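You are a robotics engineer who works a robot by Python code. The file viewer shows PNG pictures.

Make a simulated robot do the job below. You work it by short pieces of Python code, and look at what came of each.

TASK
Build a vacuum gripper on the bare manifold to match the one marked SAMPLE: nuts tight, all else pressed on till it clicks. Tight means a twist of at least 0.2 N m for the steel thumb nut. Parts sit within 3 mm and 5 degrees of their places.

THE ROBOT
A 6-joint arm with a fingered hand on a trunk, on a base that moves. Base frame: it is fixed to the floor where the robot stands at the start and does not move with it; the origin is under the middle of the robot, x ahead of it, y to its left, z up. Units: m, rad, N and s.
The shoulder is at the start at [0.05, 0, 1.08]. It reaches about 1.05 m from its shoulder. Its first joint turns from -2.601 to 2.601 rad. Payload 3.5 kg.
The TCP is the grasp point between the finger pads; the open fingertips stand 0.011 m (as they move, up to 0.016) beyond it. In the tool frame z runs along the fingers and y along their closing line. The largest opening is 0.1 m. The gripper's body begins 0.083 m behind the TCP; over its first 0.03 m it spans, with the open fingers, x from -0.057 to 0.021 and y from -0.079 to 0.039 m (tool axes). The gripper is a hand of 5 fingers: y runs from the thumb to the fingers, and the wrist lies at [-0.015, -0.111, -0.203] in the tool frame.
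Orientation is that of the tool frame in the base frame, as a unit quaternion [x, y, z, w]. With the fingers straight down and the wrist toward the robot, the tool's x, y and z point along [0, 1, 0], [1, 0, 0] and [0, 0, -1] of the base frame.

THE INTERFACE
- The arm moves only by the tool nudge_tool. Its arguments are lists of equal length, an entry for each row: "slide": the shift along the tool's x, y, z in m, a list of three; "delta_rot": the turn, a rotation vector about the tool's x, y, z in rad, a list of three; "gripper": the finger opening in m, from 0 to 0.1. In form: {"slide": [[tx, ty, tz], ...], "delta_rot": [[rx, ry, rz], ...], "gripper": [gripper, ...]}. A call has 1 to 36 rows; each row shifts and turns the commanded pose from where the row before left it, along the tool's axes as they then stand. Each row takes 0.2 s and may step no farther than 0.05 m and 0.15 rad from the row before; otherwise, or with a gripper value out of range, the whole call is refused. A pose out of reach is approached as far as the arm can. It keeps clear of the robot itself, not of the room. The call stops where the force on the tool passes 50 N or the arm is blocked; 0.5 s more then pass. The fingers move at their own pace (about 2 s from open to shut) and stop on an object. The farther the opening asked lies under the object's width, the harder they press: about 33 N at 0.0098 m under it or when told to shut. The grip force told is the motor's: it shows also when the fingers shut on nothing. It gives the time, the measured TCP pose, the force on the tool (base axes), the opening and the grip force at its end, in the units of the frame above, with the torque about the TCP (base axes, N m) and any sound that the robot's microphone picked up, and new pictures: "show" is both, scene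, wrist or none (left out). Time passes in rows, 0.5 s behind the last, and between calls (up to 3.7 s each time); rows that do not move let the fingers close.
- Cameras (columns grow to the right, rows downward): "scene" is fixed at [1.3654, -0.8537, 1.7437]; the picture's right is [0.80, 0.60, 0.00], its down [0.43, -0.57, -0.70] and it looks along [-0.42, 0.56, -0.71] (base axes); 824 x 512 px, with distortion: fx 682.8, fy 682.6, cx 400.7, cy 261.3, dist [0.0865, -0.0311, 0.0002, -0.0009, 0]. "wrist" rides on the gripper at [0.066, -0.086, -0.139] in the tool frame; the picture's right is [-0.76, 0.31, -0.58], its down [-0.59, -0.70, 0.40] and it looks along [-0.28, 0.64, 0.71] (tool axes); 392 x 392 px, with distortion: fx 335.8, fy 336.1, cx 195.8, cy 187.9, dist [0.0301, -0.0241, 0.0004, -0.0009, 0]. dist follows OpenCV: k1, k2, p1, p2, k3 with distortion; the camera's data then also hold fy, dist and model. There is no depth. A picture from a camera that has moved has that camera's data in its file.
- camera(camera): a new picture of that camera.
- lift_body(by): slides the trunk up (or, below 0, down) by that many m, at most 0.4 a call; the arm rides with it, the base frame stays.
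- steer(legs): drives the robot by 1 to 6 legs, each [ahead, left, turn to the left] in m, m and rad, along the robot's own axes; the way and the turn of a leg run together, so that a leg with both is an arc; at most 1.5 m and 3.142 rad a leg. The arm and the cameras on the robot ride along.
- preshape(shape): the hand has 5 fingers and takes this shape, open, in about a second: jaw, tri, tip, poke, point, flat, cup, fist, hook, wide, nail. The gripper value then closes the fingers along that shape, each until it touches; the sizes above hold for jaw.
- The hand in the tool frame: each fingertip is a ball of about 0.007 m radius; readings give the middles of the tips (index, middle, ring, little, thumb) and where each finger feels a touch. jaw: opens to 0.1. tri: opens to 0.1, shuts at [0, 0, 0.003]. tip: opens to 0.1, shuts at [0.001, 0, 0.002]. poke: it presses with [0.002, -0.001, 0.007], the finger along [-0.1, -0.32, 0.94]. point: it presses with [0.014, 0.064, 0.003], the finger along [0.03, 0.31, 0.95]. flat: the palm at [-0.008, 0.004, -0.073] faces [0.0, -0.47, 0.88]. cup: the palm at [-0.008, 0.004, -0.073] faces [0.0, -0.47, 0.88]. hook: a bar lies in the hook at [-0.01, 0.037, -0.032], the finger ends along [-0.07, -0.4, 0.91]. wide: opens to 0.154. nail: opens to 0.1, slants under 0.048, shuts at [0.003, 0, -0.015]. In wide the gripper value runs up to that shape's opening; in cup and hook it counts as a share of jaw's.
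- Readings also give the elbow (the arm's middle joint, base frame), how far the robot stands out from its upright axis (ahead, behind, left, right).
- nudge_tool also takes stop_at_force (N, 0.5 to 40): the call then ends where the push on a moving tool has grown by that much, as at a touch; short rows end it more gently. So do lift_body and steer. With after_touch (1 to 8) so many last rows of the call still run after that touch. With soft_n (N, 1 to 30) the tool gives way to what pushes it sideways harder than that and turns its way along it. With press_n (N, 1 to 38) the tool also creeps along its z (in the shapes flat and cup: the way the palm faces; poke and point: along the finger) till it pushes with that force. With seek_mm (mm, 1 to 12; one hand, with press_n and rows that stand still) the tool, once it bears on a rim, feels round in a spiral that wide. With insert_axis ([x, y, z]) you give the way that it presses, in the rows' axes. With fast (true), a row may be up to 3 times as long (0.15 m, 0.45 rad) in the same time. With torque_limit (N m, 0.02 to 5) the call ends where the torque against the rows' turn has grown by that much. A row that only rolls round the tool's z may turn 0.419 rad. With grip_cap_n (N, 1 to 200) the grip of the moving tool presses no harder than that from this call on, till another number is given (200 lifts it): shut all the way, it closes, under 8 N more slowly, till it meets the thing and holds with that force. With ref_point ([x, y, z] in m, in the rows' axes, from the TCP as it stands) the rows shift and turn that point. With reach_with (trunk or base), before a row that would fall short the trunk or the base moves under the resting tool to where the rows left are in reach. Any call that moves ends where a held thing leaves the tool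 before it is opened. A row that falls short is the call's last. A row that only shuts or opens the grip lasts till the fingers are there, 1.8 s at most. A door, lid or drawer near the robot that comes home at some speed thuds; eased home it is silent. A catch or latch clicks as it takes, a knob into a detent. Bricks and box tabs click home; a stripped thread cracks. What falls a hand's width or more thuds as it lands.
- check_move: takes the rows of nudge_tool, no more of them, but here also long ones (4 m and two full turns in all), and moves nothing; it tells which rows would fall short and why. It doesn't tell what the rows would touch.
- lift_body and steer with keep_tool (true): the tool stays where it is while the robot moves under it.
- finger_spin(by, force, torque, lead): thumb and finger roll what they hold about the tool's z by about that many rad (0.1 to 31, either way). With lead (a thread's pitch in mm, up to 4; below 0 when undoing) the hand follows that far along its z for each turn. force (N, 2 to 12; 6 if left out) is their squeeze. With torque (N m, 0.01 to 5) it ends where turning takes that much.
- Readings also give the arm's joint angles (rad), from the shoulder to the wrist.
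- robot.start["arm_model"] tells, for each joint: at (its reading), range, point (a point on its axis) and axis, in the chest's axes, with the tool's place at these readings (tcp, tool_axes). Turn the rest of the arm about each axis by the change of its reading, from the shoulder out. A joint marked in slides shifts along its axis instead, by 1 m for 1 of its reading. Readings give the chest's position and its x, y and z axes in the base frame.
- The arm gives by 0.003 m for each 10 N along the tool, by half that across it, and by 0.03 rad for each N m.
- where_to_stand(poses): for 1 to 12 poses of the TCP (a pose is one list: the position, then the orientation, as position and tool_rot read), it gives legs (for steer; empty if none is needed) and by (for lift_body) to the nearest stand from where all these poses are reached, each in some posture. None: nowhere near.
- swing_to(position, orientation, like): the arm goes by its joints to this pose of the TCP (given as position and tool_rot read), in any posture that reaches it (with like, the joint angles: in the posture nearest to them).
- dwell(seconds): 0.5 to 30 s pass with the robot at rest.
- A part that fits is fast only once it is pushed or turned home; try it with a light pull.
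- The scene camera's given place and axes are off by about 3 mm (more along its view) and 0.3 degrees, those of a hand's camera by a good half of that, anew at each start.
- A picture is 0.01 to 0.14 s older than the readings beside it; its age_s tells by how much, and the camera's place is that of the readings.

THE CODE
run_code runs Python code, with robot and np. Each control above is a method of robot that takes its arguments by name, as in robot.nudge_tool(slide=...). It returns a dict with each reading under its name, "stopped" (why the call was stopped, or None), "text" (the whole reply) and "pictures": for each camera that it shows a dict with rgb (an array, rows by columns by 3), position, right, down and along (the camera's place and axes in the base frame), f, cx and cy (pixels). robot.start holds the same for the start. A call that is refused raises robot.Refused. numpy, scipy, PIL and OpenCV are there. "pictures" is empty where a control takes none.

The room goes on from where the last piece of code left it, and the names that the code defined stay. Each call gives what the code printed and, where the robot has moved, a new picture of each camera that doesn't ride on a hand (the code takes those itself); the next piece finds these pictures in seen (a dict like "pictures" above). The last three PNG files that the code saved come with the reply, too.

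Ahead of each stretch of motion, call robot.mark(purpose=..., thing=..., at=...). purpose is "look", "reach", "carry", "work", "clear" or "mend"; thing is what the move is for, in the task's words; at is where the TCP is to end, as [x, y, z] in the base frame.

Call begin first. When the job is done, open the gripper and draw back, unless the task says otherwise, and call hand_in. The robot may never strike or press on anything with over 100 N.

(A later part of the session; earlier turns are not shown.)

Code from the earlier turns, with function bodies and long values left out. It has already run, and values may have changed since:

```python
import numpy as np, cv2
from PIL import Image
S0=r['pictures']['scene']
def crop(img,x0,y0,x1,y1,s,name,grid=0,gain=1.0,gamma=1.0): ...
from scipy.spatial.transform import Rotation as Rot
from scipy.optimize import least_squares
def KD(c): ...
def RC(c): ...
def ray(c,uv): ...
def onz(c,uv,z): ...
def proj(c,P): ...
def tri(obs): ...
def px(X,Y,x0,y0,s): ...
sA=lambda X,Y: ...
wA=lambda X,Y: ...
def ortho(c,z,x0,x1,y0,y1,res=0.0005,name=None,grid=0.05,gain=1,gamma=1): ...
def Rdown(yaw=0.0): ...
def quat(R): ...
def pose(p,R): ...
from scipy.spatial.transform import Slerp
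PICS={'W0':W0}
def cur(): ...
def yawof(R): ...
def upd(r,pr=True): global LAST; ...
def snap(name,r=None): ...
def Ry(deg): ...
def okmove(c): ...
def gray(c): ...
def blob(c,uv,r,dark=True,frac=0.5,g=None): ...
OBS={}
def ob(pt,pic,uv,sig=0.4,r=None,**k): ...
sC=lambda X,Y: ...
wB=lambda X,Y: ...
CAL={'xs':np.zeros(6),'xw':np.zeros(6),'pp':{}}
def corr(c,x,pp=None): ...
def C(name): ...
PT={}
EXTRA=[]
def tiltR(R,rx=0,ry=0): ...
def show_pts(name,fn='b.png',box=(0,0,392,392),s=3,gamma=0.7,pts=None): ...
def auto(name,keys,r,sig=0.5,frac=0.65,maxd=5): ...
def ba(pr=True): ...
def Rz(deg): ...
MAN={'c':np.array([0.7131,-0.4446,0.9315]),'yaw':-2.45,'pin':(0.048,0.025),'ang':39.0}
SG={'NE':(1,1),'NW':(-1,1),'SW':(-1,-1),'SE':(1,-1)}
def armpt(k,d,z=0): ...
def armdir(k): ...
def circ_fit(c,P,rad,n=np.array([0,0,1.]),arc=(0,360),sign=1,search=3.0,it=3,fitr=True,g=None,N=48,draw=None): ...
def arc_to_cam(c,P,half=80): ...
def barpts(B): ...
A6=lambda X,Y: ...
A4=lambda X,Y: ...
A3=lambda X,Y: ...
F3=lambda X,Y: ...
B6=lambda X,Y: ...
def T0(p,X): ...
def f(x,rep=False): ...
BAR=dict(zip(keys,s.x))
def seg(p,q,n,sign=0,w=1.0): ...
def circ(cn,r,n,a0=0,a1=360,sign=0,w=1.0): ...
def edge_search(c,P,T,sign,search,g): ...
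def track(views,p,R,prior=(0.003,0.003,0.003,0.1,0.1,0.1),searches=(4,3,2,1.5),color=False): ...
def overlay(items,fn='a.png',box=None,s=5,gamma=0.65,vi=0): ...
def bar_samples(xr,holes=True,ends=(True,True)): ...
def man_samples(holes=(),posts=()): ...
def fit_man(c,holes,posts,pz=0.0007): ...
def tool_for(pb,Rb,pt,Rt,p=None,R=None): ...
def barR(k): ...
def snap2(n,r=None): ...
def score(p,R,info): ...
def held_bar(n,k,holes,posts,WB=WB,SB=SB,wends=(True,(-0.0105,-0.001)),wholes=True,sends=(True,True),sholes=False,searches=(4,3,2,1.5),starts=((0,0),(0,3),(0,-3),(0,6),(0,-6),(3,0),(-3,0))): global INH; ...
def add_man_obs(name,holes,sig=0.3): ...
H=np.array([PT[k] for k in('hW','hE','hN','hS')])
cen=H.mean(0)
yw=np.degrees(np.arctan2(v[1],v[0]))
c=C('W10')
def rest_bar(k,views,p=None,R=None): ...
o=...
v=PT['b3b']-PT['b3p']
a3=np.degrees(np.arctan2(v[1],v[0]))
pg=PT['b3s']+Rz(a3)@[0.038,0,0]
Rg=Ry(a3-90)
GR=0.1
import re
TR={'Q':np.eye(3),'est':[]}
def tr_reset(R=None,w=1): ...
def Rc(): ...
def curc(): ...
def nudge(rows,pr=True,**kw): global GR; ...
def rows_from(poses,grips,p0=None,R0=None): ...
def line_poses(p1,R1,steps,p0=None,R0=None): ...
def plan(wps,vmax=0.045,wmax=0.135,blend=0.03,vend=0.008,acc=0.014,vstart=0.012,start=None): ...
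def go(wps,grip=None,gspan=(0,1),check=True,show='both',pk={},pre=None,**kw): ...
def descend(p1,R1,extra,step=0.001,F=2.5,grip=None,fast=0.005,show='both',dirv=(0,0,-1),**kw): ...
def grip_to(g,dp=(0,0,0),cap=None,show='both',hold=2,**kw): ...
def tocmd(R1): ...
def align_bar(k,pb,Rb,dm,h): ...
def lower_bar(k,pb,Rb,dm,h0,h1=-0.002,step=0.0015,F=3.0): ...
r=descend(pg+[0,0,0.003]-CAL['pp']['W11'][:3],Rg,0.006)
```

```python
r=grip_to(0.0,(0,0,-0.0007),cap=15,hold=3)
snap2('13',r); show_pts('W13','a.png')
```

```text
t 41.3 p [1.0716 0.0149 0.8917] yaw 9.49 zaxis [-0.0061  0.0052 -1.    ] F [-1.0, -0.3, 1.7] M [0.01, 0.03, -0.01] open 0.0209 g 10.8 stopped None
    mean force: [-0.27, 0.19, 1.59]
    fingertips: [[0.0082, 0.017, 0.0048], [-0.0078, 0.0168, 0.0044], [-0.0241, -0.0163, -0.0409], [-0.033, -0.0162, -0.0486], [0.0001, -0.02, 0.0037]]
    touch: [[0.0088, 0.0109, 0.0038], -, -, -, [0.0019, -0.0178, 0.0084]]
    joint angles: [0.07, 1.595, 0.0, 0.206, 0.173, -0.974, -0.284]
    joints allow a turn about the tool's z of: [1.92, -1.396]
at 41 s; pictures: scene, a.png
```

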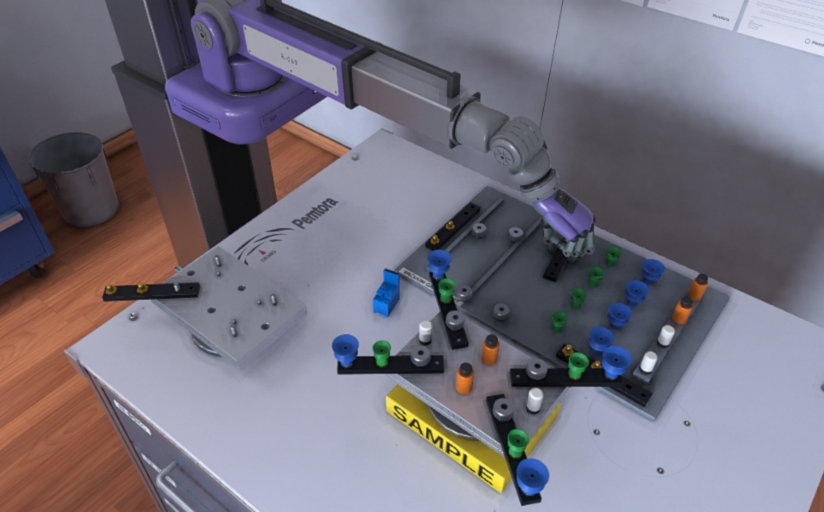

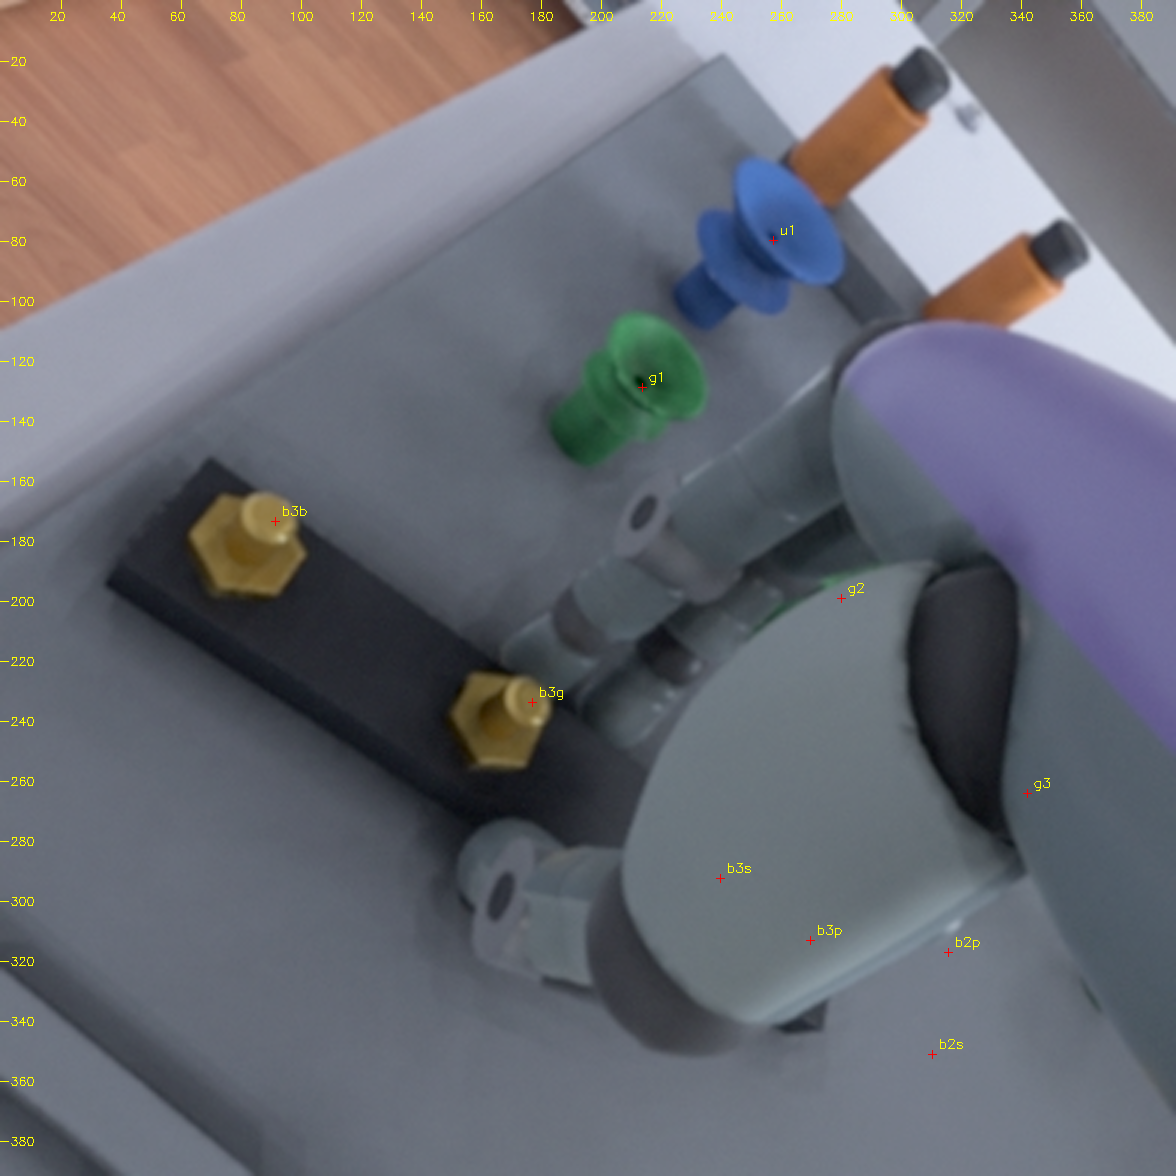

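```python
p,R=curc()
robot.mark(purpose='carry',thing='bar',at=list(armpt('NE',0.0228+0.038,0.012)))
r=go([(p+[0,0,0.035],R)],pre=[0,0],pk=dict(vstart=0.003,acc=0.005,vend=0.015))
snap2('14',r); show_pts('W14','a.png'); crop(PICS['S14']['rgb'],510,190,630,290,9,'b.png',10,gamma=0.7);
```

```text
t 42.9 p [1.0711 0.0164 0.9262] yaw 9.49 zaxis [-0.0033  0.0054 -1.    ] F [-1.1, -0.1, -0.6] M [0.01, -0.02, -0.01] open 0.0199 g 14.9 stopped None
    fingertips: [[0.0081, 0.0158, 0.0025], [-0.0079, 0.0158, 0.0045], [-0.0227, -0.0205, -0.0553], [-0.0318, -0.0168, -0.0628], [0.0, -0.0179, 0.0031]]
    touch: [[0.0078, 0.0106, 0.0026], [-0.0075, 0.011, 0.0039], -, -, [0.0004, -0.0131, 0.0031]]
    joint angles: [0.068, 1.644, 0.0, 0.208, 0.166, -1.021, -0.274]
    joints allow a turn about the tool's z of: [1.92, -1.047]
at 43 s; pictures: scene, a.png, b.png
```

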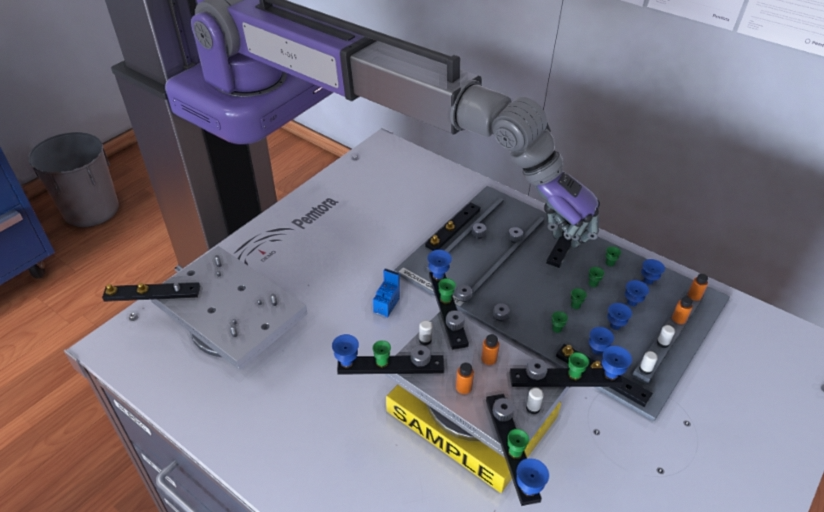

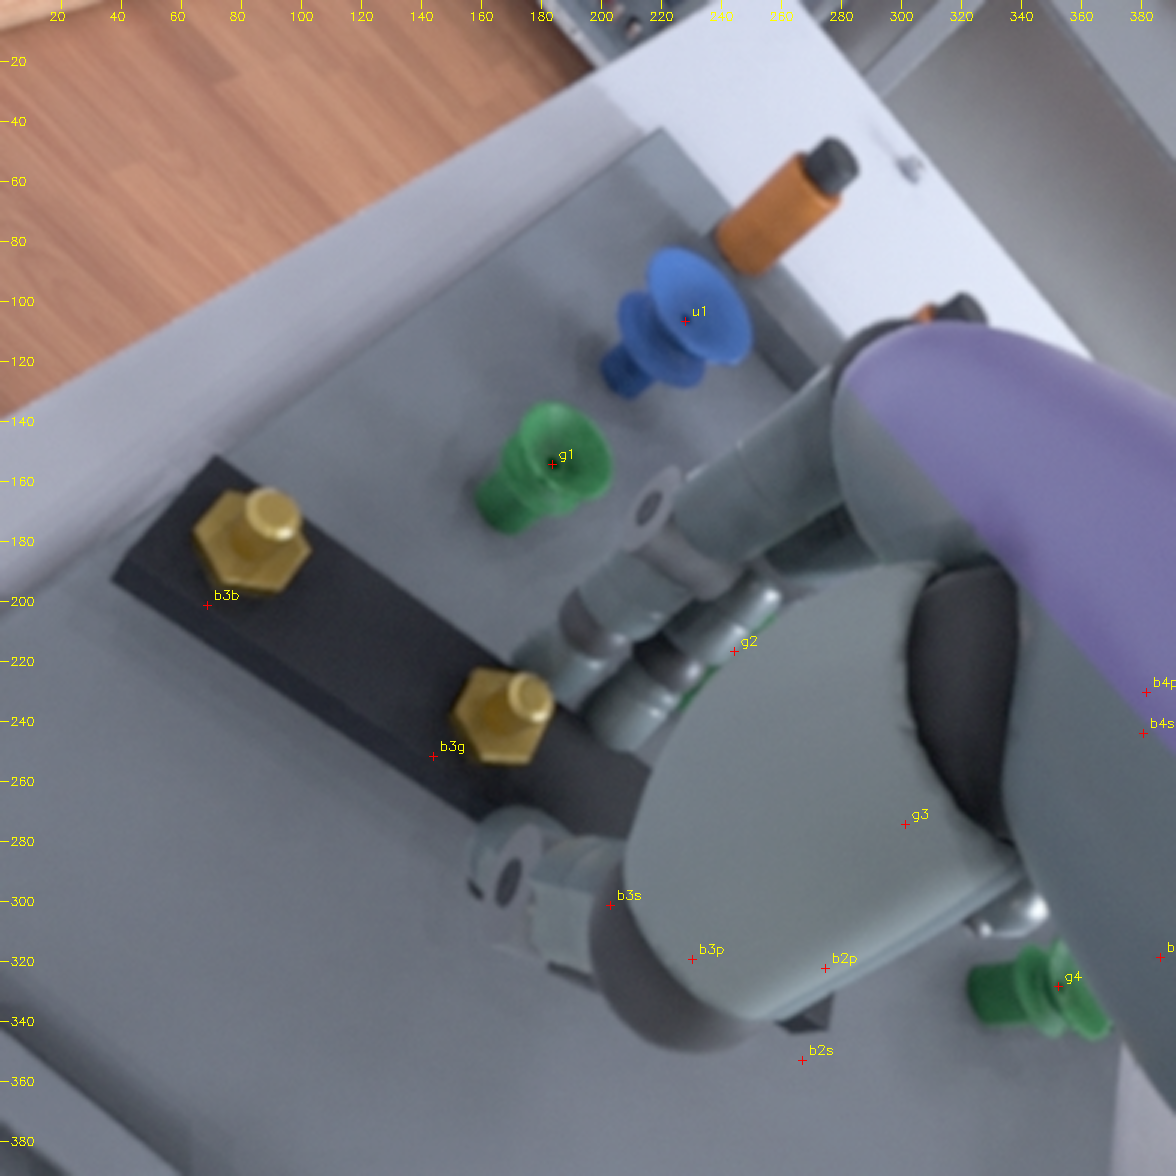

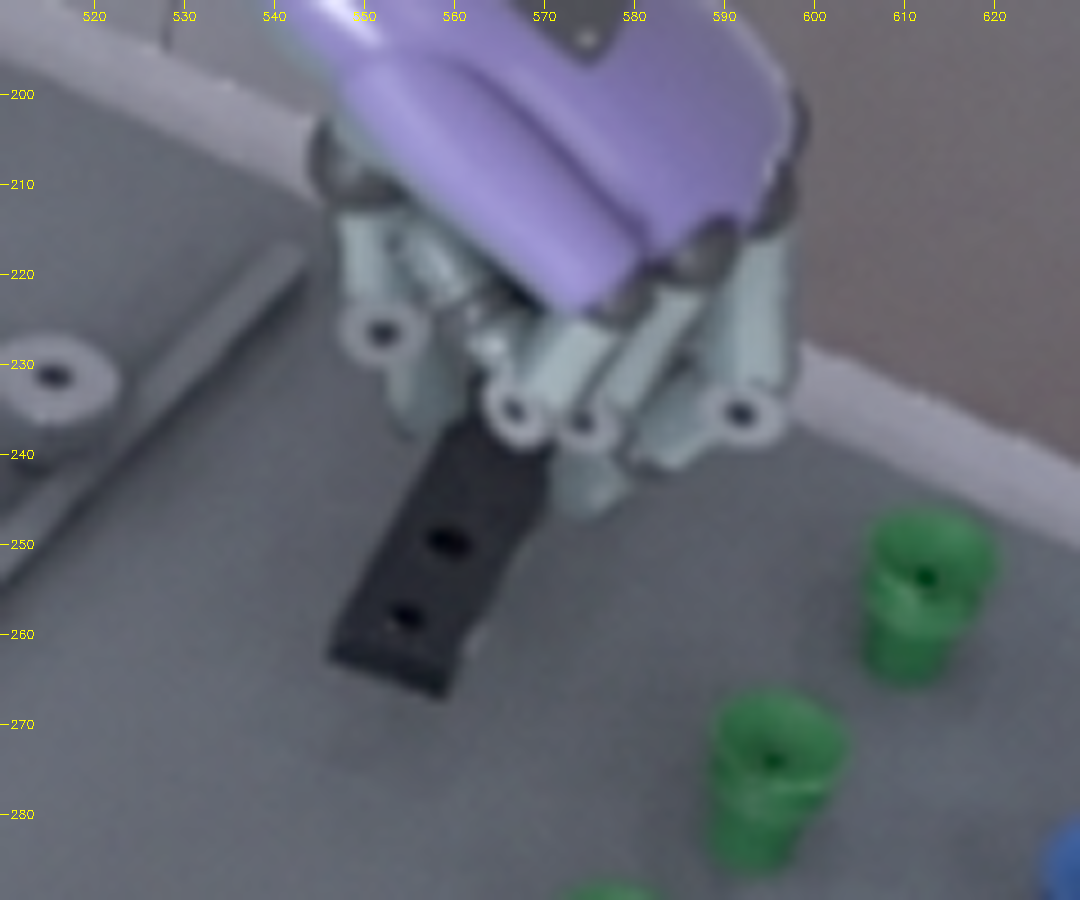

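```python
p,R=cur(); c=C('W14')
c12=C('W12'); p12=PICS['W12']['tcp']; R12=PICS['W12']['Rt']
pb0=p+R@(R12.T@(PT['b3s']-p12)); Rb0=R@R12.T@Rz(a3)
for uv in((90,171.3),(176.5,232.3)):
    P,rad,e=circ_fit(c,onz(c,uv,p[2]+0.0095),0.0033,sign=0,search=2); print(P,rad,e)
WB2={1:[(0.07,0.09)],-1:[(0.06,1)]}   # thumb side is Y=+ when the barbs point along +x of the tool
WB2={1:[(0.056,1)],-1:[(0.066,0.09)]}
SB2={1:[(-1,0.015)],-1:[(-1,0.015)]}
o=track([(c,bar_samples(WB2,False,(False,True))),(C('S14'),bar_samples(SB2,True,(True,False)))],pb0,Rb0,searches=(3,2,1.5))
pb,Rb,ib=o; INH=(R.T@(pb-p),R.T@Rb); print(INH,ib['x'],ib['sd'],ib['rms'])
for k in('G','B'): print(k,proj(c,pb+Rb@np.array(barpts(BAR)[k])))
overlay([o],'a.png'); overlay([o],'b.png',vi=1);
```

```text
[1.0614 0.0783 0.9357] 0.004038317631213024 0.14205964368006016
[1.0691 0.0307 0.9357] 0.0040814978543277656 0.181400644187383
(array([-0.0372, -0.0003,  0.0038]), array([[ 1.    ,  0.0061, -0.0006],
       [ 0.0061, -0.9995, -0.0295],
       [-0.0008,  0.0295, -0.9996]])) [-0.0008  0.0002 -0.0008 -0.0243 -0.0069 -0.0009] [0.0001 0.0001 0.0002 0.0082 0.0059 0.003 ] 0.1886875799373136
G [[175.3652 232.782 ]]
B [[ 88.1524 170.0771]]
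at 43 s; pictures: a.png, b.png
```

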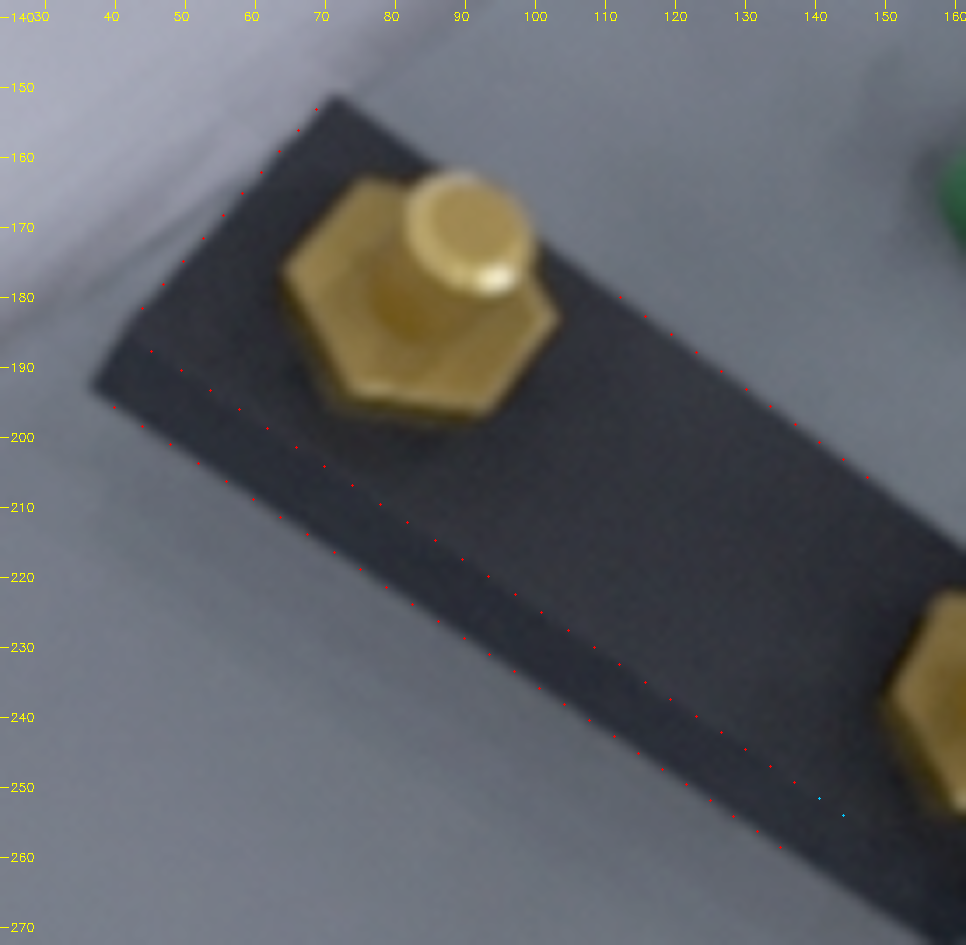

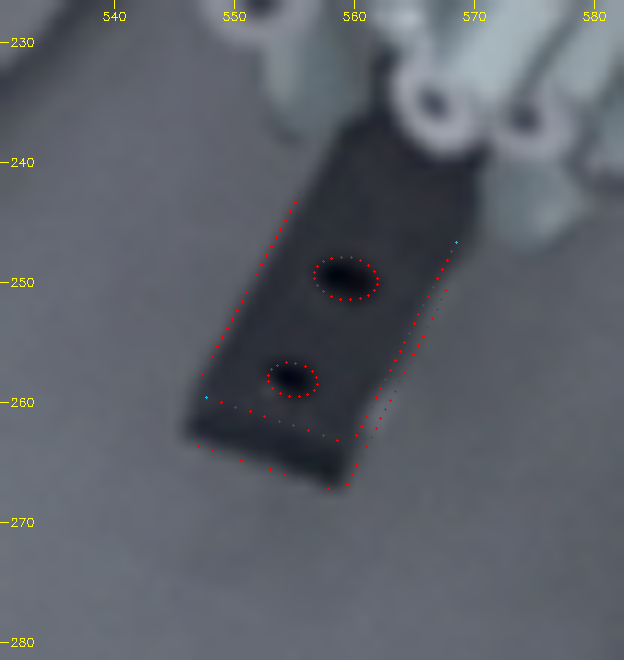

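```python
WB2={1:[(0.056,1)],-1:[(0.066,0.09)]}
res=[]
for nm in('W11','W12'):
    c_=C(nm); pb_,Rb_,i_=track([(c_,bar_samples(WB2,False,(False,True)))],PT['b3s'],Rz(a3),prior=(0.003,0.003,0.0003,0.001,0.001,0.02),searches=(3,2,1.5))
    for X in(BAR['xg'],BAR['xb']):
        P,rad,e=circ_fit(c_,pb_+Rb_@[X,0,0.012],0.004,sign=0,search=2); print(nm,np.round(Rb_.T@(P-pb_)*1000,2),round(rad*1000,2),round(e,2))
pt=armpt('NE',0.0228,0.0216+0.006+BAR['t'])
Rin=INH[1]@Rot.from_rotvec([0.02,0,0]).as_matrix(); INH=(INH[0],Rin)
R1=barR('NE')@Rin.T; p1=pt-R1@INH[0]; print(p1,yawof(R1),R1[:,2])
p,R=curc()
r=go([((1.03,-0.02,1.06),Ry(3)),((0.87,-0.21,1.08),Ry(-30)),(p1+[0.005,0.02,0.05],R1),(p1,R1)],pk=dict(vstart=0.015,vend=0.005,acc=0.012))
snap2('15',r); crop(PICS['S15']['rgb'],220,235,370,345,8,'b.png',10,gamma=0.7); show_pts('W15','a.png')
```

```text
W11 [51.8  -0.88 12.  ] 4.12 0.19
W11 [99.84 -0.83 12.  ] 4.03 0.22
W12 [51.46 -0.94 12.  ] 4.09 0.25
W12 [99.68 -1.   12.  ] 4.09 0.22
[ 0.8117 -0.3857  0.9731] -53.19847165328111 [-0.0063  0.0072 -1.    ]
t 47.4 p [ 0.8108 -0.385   0.9747] yaw -53.17 zaxis [ 0.0013  0.0025 -1.    ] F [-0.2, 0.1, -0.2] M [-0.01, 0.03, -0.01] open 0.0192 g 15.0 stopped None
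    fingertips: [[0.0089, 0.016, 0.0034], [-0.0092, 0.0156, 0.0048], [-0.0227, -0.0205, -0.0553], [-0.0318, -0.0168, -0.0628], [0.0, -0.0179, 0.0031]]
    touch: [[0.0094, 0.0111, 0.0038], [-0.0085, 0.0109, 0.0039], -, -, [-0.0003, -0.0128, 0.0034]]
    joint angles: [0.639, 1.742, 0.0, 0.091, -0.188, -1.126, 0.319]
    joints allow a turn about the tool's z of: [1.571, -1.222]
at 47 s; pictures: scene, b.png, a.png
```

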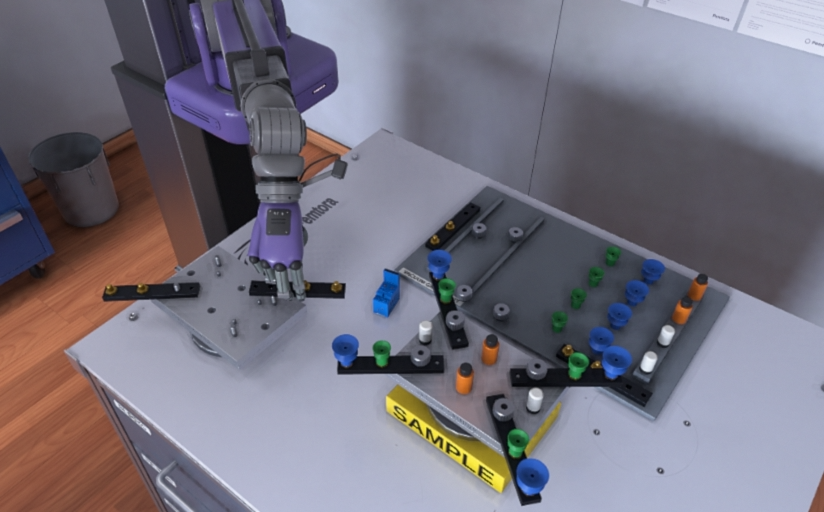

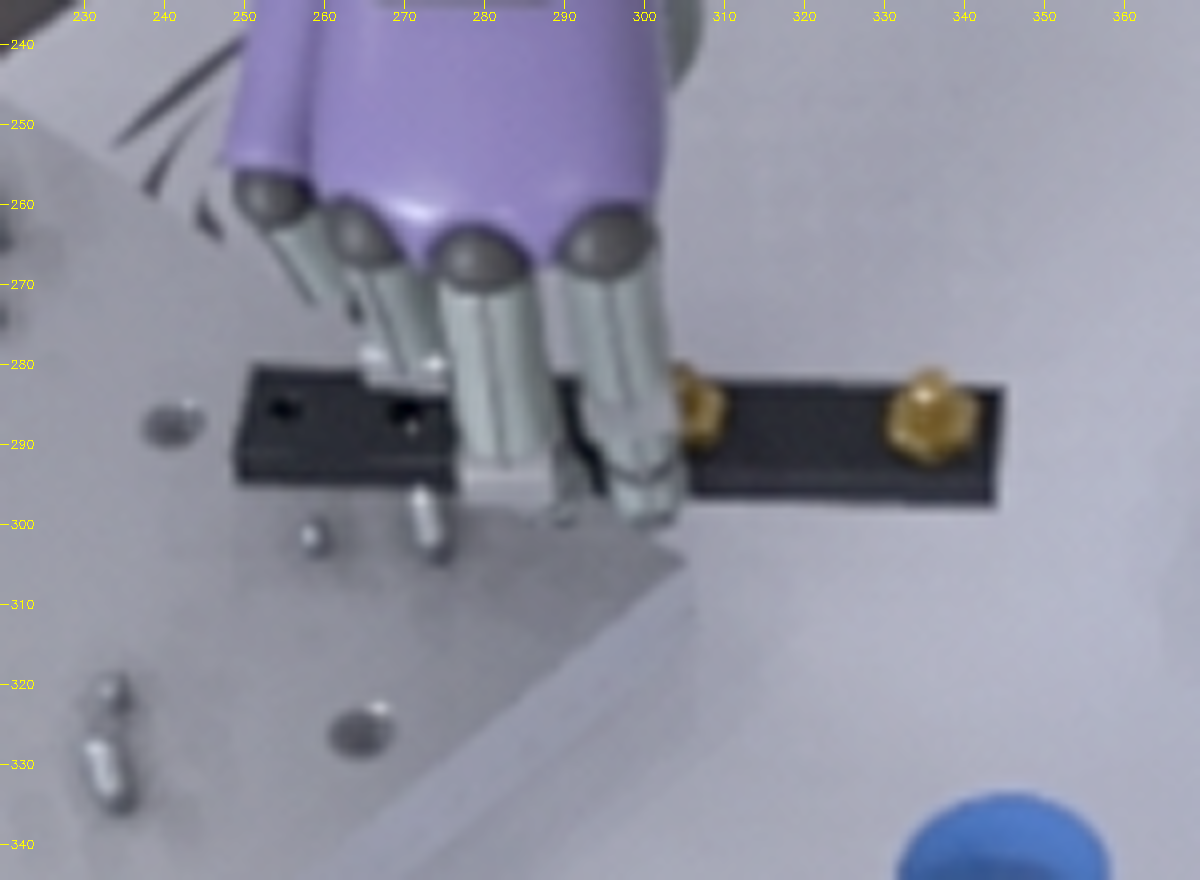

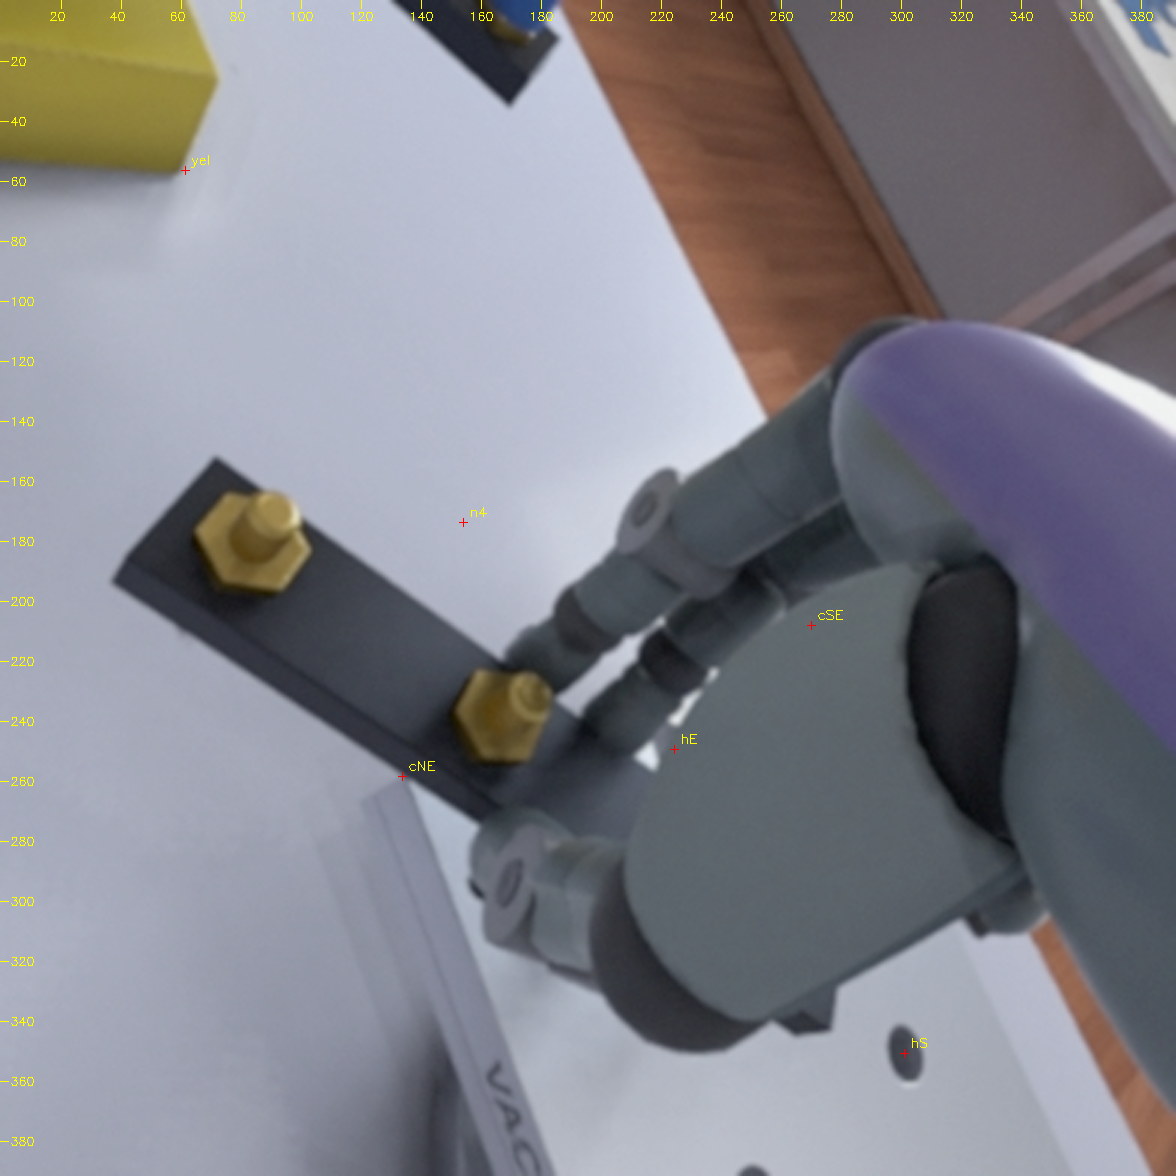

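```python
WB2={1:[(0.056,1),(-1,-0.024)],-1:[(0.066,0.09)]}
SB3={1:[(-1,-0.011),(0.066,0.088)],-1:[(-1,-0.003),(0.06,1)]}
pb,Rb,dm=held_bar('15','NE',['hS'],[],WB=WB2,SB=SB3,wends=((0.001,0.0105),True),wholes=False,sholes=True,starts=((0,0),))
c=C('S15'); print(proj(c,[pb,pb+Rb@[-BAR['dp'],0,0]]),blob(c,(270,286),3.5),blob(c,(254.8,285.5),3))
```

```text
reading offset [0.6 0.9 0.7] in hand [-38.   -1.3   3.4] change [-0.8 -1.  -0.3] [-0.4 -1.9  0.7] rms 0.19 score 179/252
stud hole bottom - post foot (along,across,up) mm [-0.41  2.29 30.31]
pin hole bottom - post foot (along,across,up) mm [-0.46  2.57 31.  ]
rot err deg [-0.89  1.72 -0.68]
[[270.9398 285.7734]
 [255.832  285.2492]] (270.0923069591146, 285.833550336359) (255.02413851684707, 285.7696490735543)
at 47 s; pictures: a.png, b.png
```

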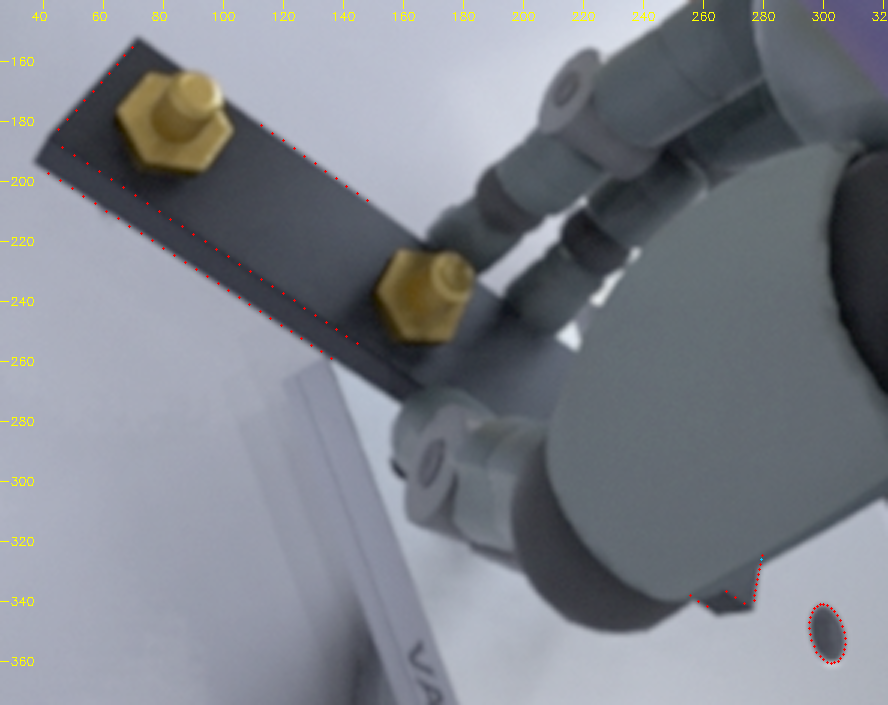

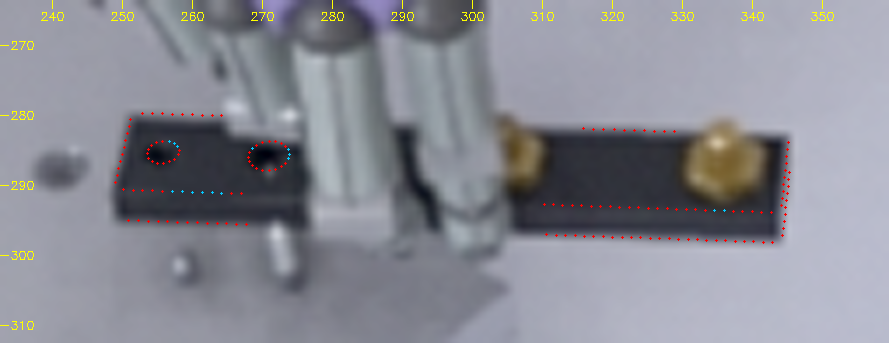

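```python
def jtrack(items,sig,searches=(3,2,1.5),x0=None):
    """items: dicts cam(x)->camera, pose(x)->(p,R), sm samples or fn, w weight, color"""
    sig=np.array(sig,float); x=np.zeros(len(sig)) if x0 is None else np.array(x0,float)
    for se in searches:
        M=[]
        for it in items:
            c=it['cam'](x); p,R=it['pose'](x); sm=it['sm']
            if callable(sm): sm=sm(c,p,R)
            P=np.array([s[0] for s in sm]); T=np.array([s[1] for s in sm]); sg=np.array([s[2] for s in sm]); ww=np.array([s[3] for s in sm])
            if 'g' not in it: it['g']=c['rgb'].astype(np.float32) if it.get('color') else gray(c).astype(np.float32)
            uv,un,w=edge_search(c,P@R.T+p,T@R.T,sg,se if c['rgb'].shape[1]<400 else max(1.3,se*0.6),it['g']); M.append((c,P,uv,un,w*ww))
        def f(x):
            out=[]
            for it,(c,P,uv,un,w) in zip(items,M):
                p,R=it['pose'](x); e=((proj(it['cam'](x),P@R.T+p)-uv)*un).sum(1)/0.5; k=max(1.0,se*0.6)
                out.append(it.get('w',1)*w*np.sign(e)*k*np.sqrt(np.log1p((e/k)**2)))
            return np.concatenate(out+[x/sig])
        s=least_squares(f,x,x_scale=sig); x=s.x
    sd=np.sqrt(np.diag(np.linalg.pinv(s.jac.T@s.jac)))
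    outs=[(*it['pose'](x),{'M':[(it['cam'](x),*m[1:])]}) for it,m in zip(items,M)]
    return x,sd,outs
def shifted(c,d): c=dict(c); c['position']=c['position']+d; return c
def pshift(c,d): c=dict(c); c['cx']=c['cx']+d[0]; c['cy']=c['cy']+d[1]; return c
def rv(v): return Rot.from_rotvec(v).as_matrix()
c=C('S0')
for k in('hW','hN','hS','hE'): print(k,np.round(np.array(OBS[k]['S0'][:2])-proj(c,PT[k])[0],2))
for k in SG:
    for nm,d,h in(('p',0,0.004),('s',0.0228,0.011)): print(k,nm,np.round(proj(c,armpt(k,d,h))[0],1),end='; ')
im=crop(S0['rgb'],165,245,285,345,10,'c.png',10)
for k in SG:
    for d,rr,h in((0,0.0028,0.0078),(0.0228,0.0036,0.0216)):
        for z in(0,h):
            for a in np.linspace(0,6.28,24):
                u,v=proj(c,armpt(k,d,z)+rr*np.array([np.cos(a),np.sin(a),0]))[0]; cv2.circle(im,(int((u-165+.5)*10),int((v-245+.5)*10)),1,(255,0,0),-1)
Image.fromarray(im).save('c.png')
def held_bar2(n,k,holes,posts,WB,SB,wends,wholes,sends=(True,True),sholes=False,ip=(0.0004,0.0004,0.0004,0.008,0.006,0.008),inh=None,searches=(3,2,1.5)):
    global INH
    inh=inh or INH; cw=C(PICS['W'+n]); cs=C('S'+n); p,R=PICS['W'+n]['tcp'],PICS['W'+n]['Rt']
    bp=lambda x:(p+x[:3]+R@(inh[0]+x[3:6]),R@rv(x[6:9])@inh[1])
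    items=[dict(cam=lambda x:shifted(cw,x[:3]),pose=bp,sm=bar_samples(WB,wholes,wends),w=0.25),dict(cam=lambda x:cs,pose=bp,sm=bar_samples(SB,sholes,sends),w=0.35)]
    if holes or posts: items.append(dict(cam=lambda x:shifted(cw,x[:3]),pose=lambda x:(MAN['c'],Rz(MAN['yaw'])),sm=man_samples(holes,posts),w=0.3))
    x,sd,o=jtrack(items,[0.0008]*3+list(ip),searches); pb,Rb=bp(x); INH=(inh[0]+x[3:6],rv(x[6:9])@inh[1]); Rt=barR(k)
    print('\nhand offset',np.round(x[:3]*1000,1),'in-hand change',np.round(x[3:6]*1000,1),np.round(np.degrees(x[6:]),1))
    for nm,X,d in(('stud',0,0.0228),('pin',-BAR['dp'],0)):
        print(nm,'hole bottom - post foot (along,across,up) mm',np.round(Rt.T@(pb+Rb@[X,0,-BAR['t']]-armpt(k,d))*1000,2))
    print('rot err deg',np.round(np.degrees(Rot.from_matrix(Rt.T@Rb).as_rotvec()),2))
    overlay([o[0]]+o[2:],'a.png'); overlay([o[1]],'b.png')
    return pb,Rb,-x[:3]
INH0=(np.array([-0.0372,-0.0004,0.0035]),np.diag([1.,-1,-1]))
pb,Rb,dm=held_bar2('15','NE',['hS'],[],WB2,SB3,((0.001,0.0105),True),False,inh=INH0)
```

```text
hW [-0.02 -0.  ]
hN [0.03 0.04]
hS [-0.05  0.04]
hE [-0.02  0.05]
NE p [259.2 302.4]; NE s [273.3 299.5]; NW p [218.2 273.7]; NW s [217.2 260.9]; SW p [192.6 291.8]; SW s [176.9 288.8]; SE p [233.7 322. ]; SE s [233.4 330.6]; 
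hand offset [ 0.1 -0.5 -0.5] in-hand change [-0.2 -0.1  0.3] [ 0.1 -0.4  0. ]
stud hole bottom - post foot (along,across,up) mm [-0.82  0.72 28.52]
pin hole bottom - post foot (along,across,up) mm [-0.88  0.57 28.63]
rot err deg [0.14 0.28 0.38]
at 47 s; pictures: c.png, a.png, b.png
```

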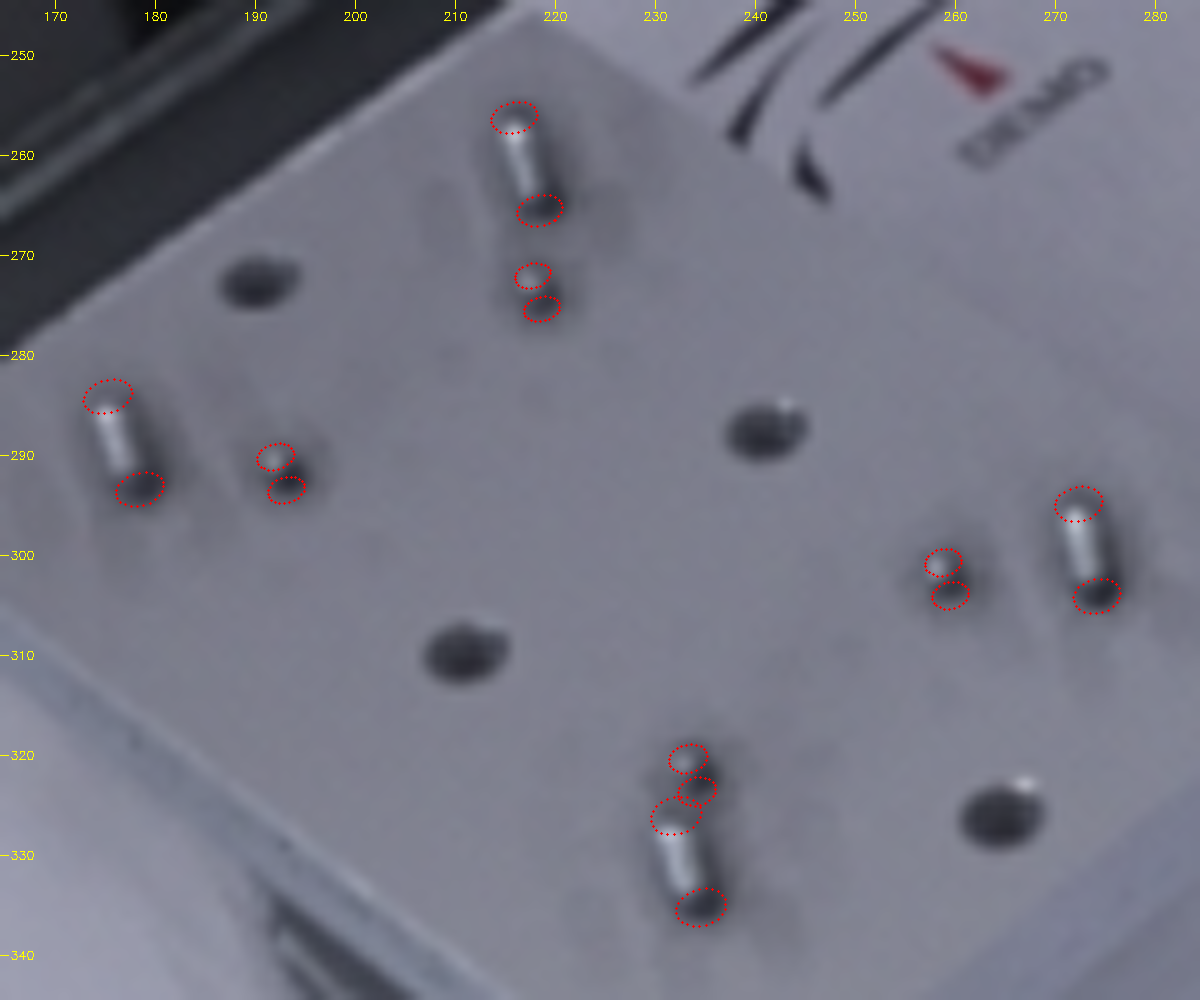

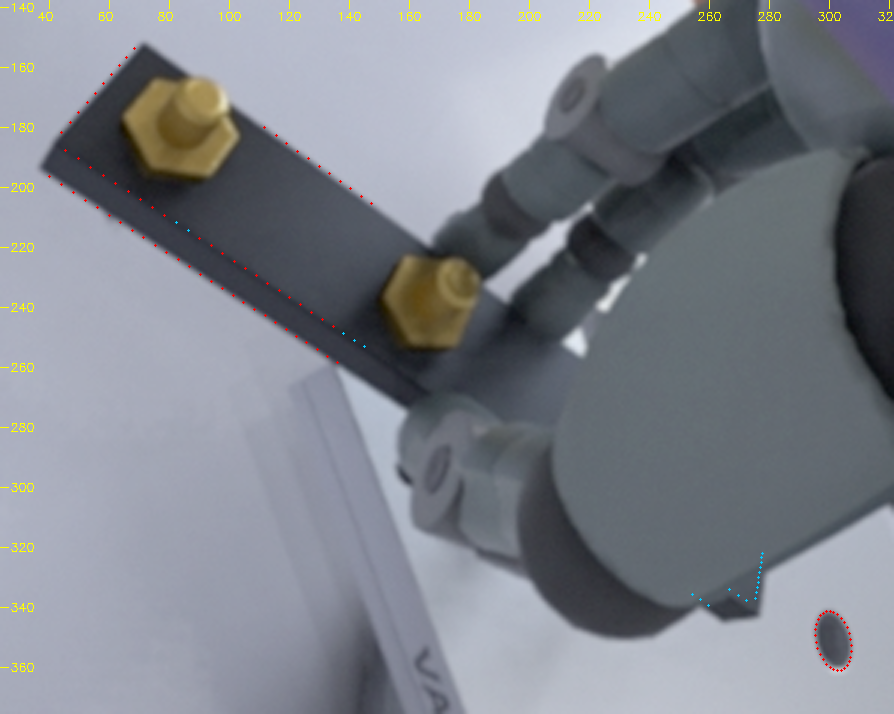

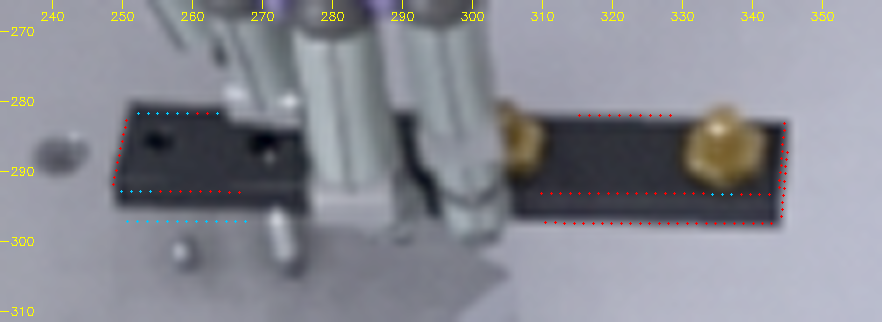

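```python
def held_multi(sets,k,inh,ip=(0.001,0.001,0.001,0.015,0.02,0.02),searches=(5,4,3,2,1.5,1.5)):
    global INH
    items=[]
    for j,st in enumerate(sets):
        n=st['n']; cw=C(PICS['W'+n]); cs=C('S'+n); p,R=PICS['W'+n]['tcp'],PICS['W'+n]['Rt']; a=6+3*j
        bp=lambda x,p=p,R=R,a=a:(p+x[a:a+3]+R@(inh[0]+x[:3]),R@rv(x[3:6])@inh[1]); cam=lambda x,cw=cw,a=a:shifted(cw,x[a:a+3])
        i0=len(items)
        items+=[dict(cam=cam,pose=bp,sm=st['w'],w=0.3),dict(cam=lambda x,cs=cs:cs,pose=bp,sm=st['s'],w=0.4)]
        if st.get('m'): items.append(dict(cam=cam,pose=lambda x:(MAN['c'],Rz(MAN['yaw'])),sm=st['m'],w=0.3))
    x,sd,o=jtrack(items,list(ip)+[0.0008]*3*len(sets),searches); pb,Rb=bp(x); INH=(inh[0]+x[:3],rv(x[3:6])@inh[1]); Rt=barR(k)
    print('hand offsets',np.round(x[6:]*1000,1),'in hand',np.round(INH[0]*1000,1),'change',np.round(x[:3]*1000,1),np.round(np.degrees(x[3:6]),1),'sd',np.round(sd[:6]*1000,1))
    for nm,X,d in(('stud',0,0.0228),('pin',-BAR['dp'],0)):
        print(nm,'hole bottom - post foot (along,across,up) mm',np.round(Rt.T@(pb+Rb@[X,0,-BAR['t']]-armpt(k,d))*1000,2))
    print('rot err deg',np.round(np.degrees(Rot.from_matrix(Rt.T@Rb).as_rotvec()),2))
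    overlay([o[i0]]+o[i0+2:],'a.png'); overlay([o[i0+1]],'b.png')
    return pb,Rb,-x[-3:]
wsm=bar_samples(WB2,False,((0.001,0.0105),True))
ih=(np.array([-0.0378,-0.0013,0.0034]),rv([0,-0.015,0.012])@np.diag([1.,-1,-1]))
pb,Rb,dm=held_multi([dict(n='14',w=wsm,s=bar_samples(SB2,False,(True,False))),dict(n='15',w=wsm,s=bar_samples(SB3,False),m=man_samples(['hS']))],'NE',ih)
c=C('S15'); print(proj(c,[pb,pb+Rb@[-BAR['dp'],0,0]]))
```

```text
hand offsets [ 0.8 -0.1 -0.3  0.1  0.2  0.1] in hand [-37.6  -1.    3.1] change [ 0.2  0.3 -0.3] [ 0.3 -0.7  0. ] sd [ 0.2  0.3  0.3 12.3  4.6  3.5]
stud hole bottom - post foot (along,across,up) mm [-0.76  1.88 29.79]
pin hole bottom - post foot (along,across,up) mm [-0.81  2.01 30.37]
rot err deg [ 0.37  1.45 -0.33]
[[270.6522 286.2073]
 [255.5328 285.8033]]
at 47 s; pictures: a.png, b.png
```

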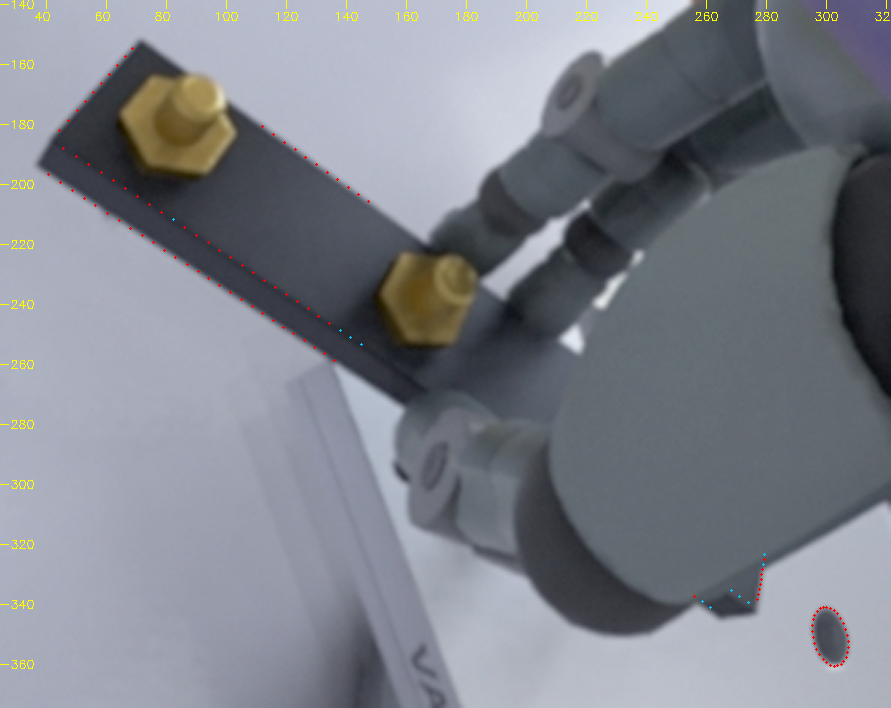

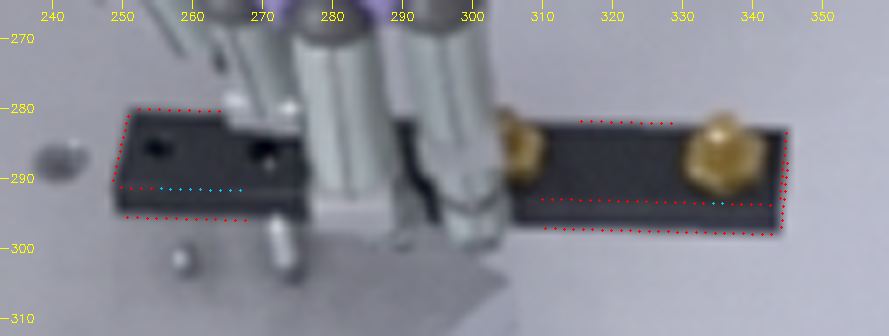

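```python
pb2=pb+barR('NE')@[-0.0002,0.0002,0]
r=lower_bar('NE',pb2,Rb,dm,0.0245)
snap2('16',r)
pb,Rb,dm=held_multi([dict(n='16',w=wsm,s=bar_samples(SB3,False),m=man_samples(['hS']))],'NE',INH,searches=(4,3,2,1.5))
```

```text
seat expected at tcp z 0.9458691907356522
t 51.8 p [ 0.8135 -0.386   0.9466] yaw -53.16 zaxis [ 0.0177  0.0164 -0.9997] F [-0.9, 0.0, -0.2] M [-0.01, 0.02, -0.05] open 0.0193 g 15.2 stopped stopped in row 19: the force on the tool changed by as much as was asked; the commanded pose now lies on the row's line, as far along as the tool got
    fingertips: [[0.0081, 0.0161, 0.003], [-0.0099, 0.0151, 0.0042], [-0.0227, -0.0205, -0.0553], [-0.0318, -0.0168, -0.0628], [-0.0008, -0.0181, 0.0023]]
    touch: [[0.0086, 0.0117, 0.0028], [-0.0101, 0.0112, 0.0024], -, -, [-0.0016, -0.0126, 0.0029]]
    joint angles: [0.644, 1.693, 0.0, 0.089, -0.171, -1.07, 0.328]
    joints allow a turn about the tool's z of: [1.745, -1.396]
    stopped in row 19: the force on the tool changed by as much as was asked; the commanded pose now lies on the row's line, as far along as the tool got
hand offsets [ 0.  -0.1 -0.6] in hand [-37.   -1.    2.4] change [ 0.6 -0.  -0.7] [-0.2  0.   0.2] sd [ 0.3  0.5  0.4 12.4  5.3  4.9]
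stud hole bottom - post foot (along,across,up) mm [ 1.37 -0.71  1.02]
pin hole bottom - post foot (along,across,up) mm [ 1.3  -0.49  1.1 ]
rot err deg [ 0.28  0.2  -0.56]
at 52 s; pictures: scene, a.png, b.png
```

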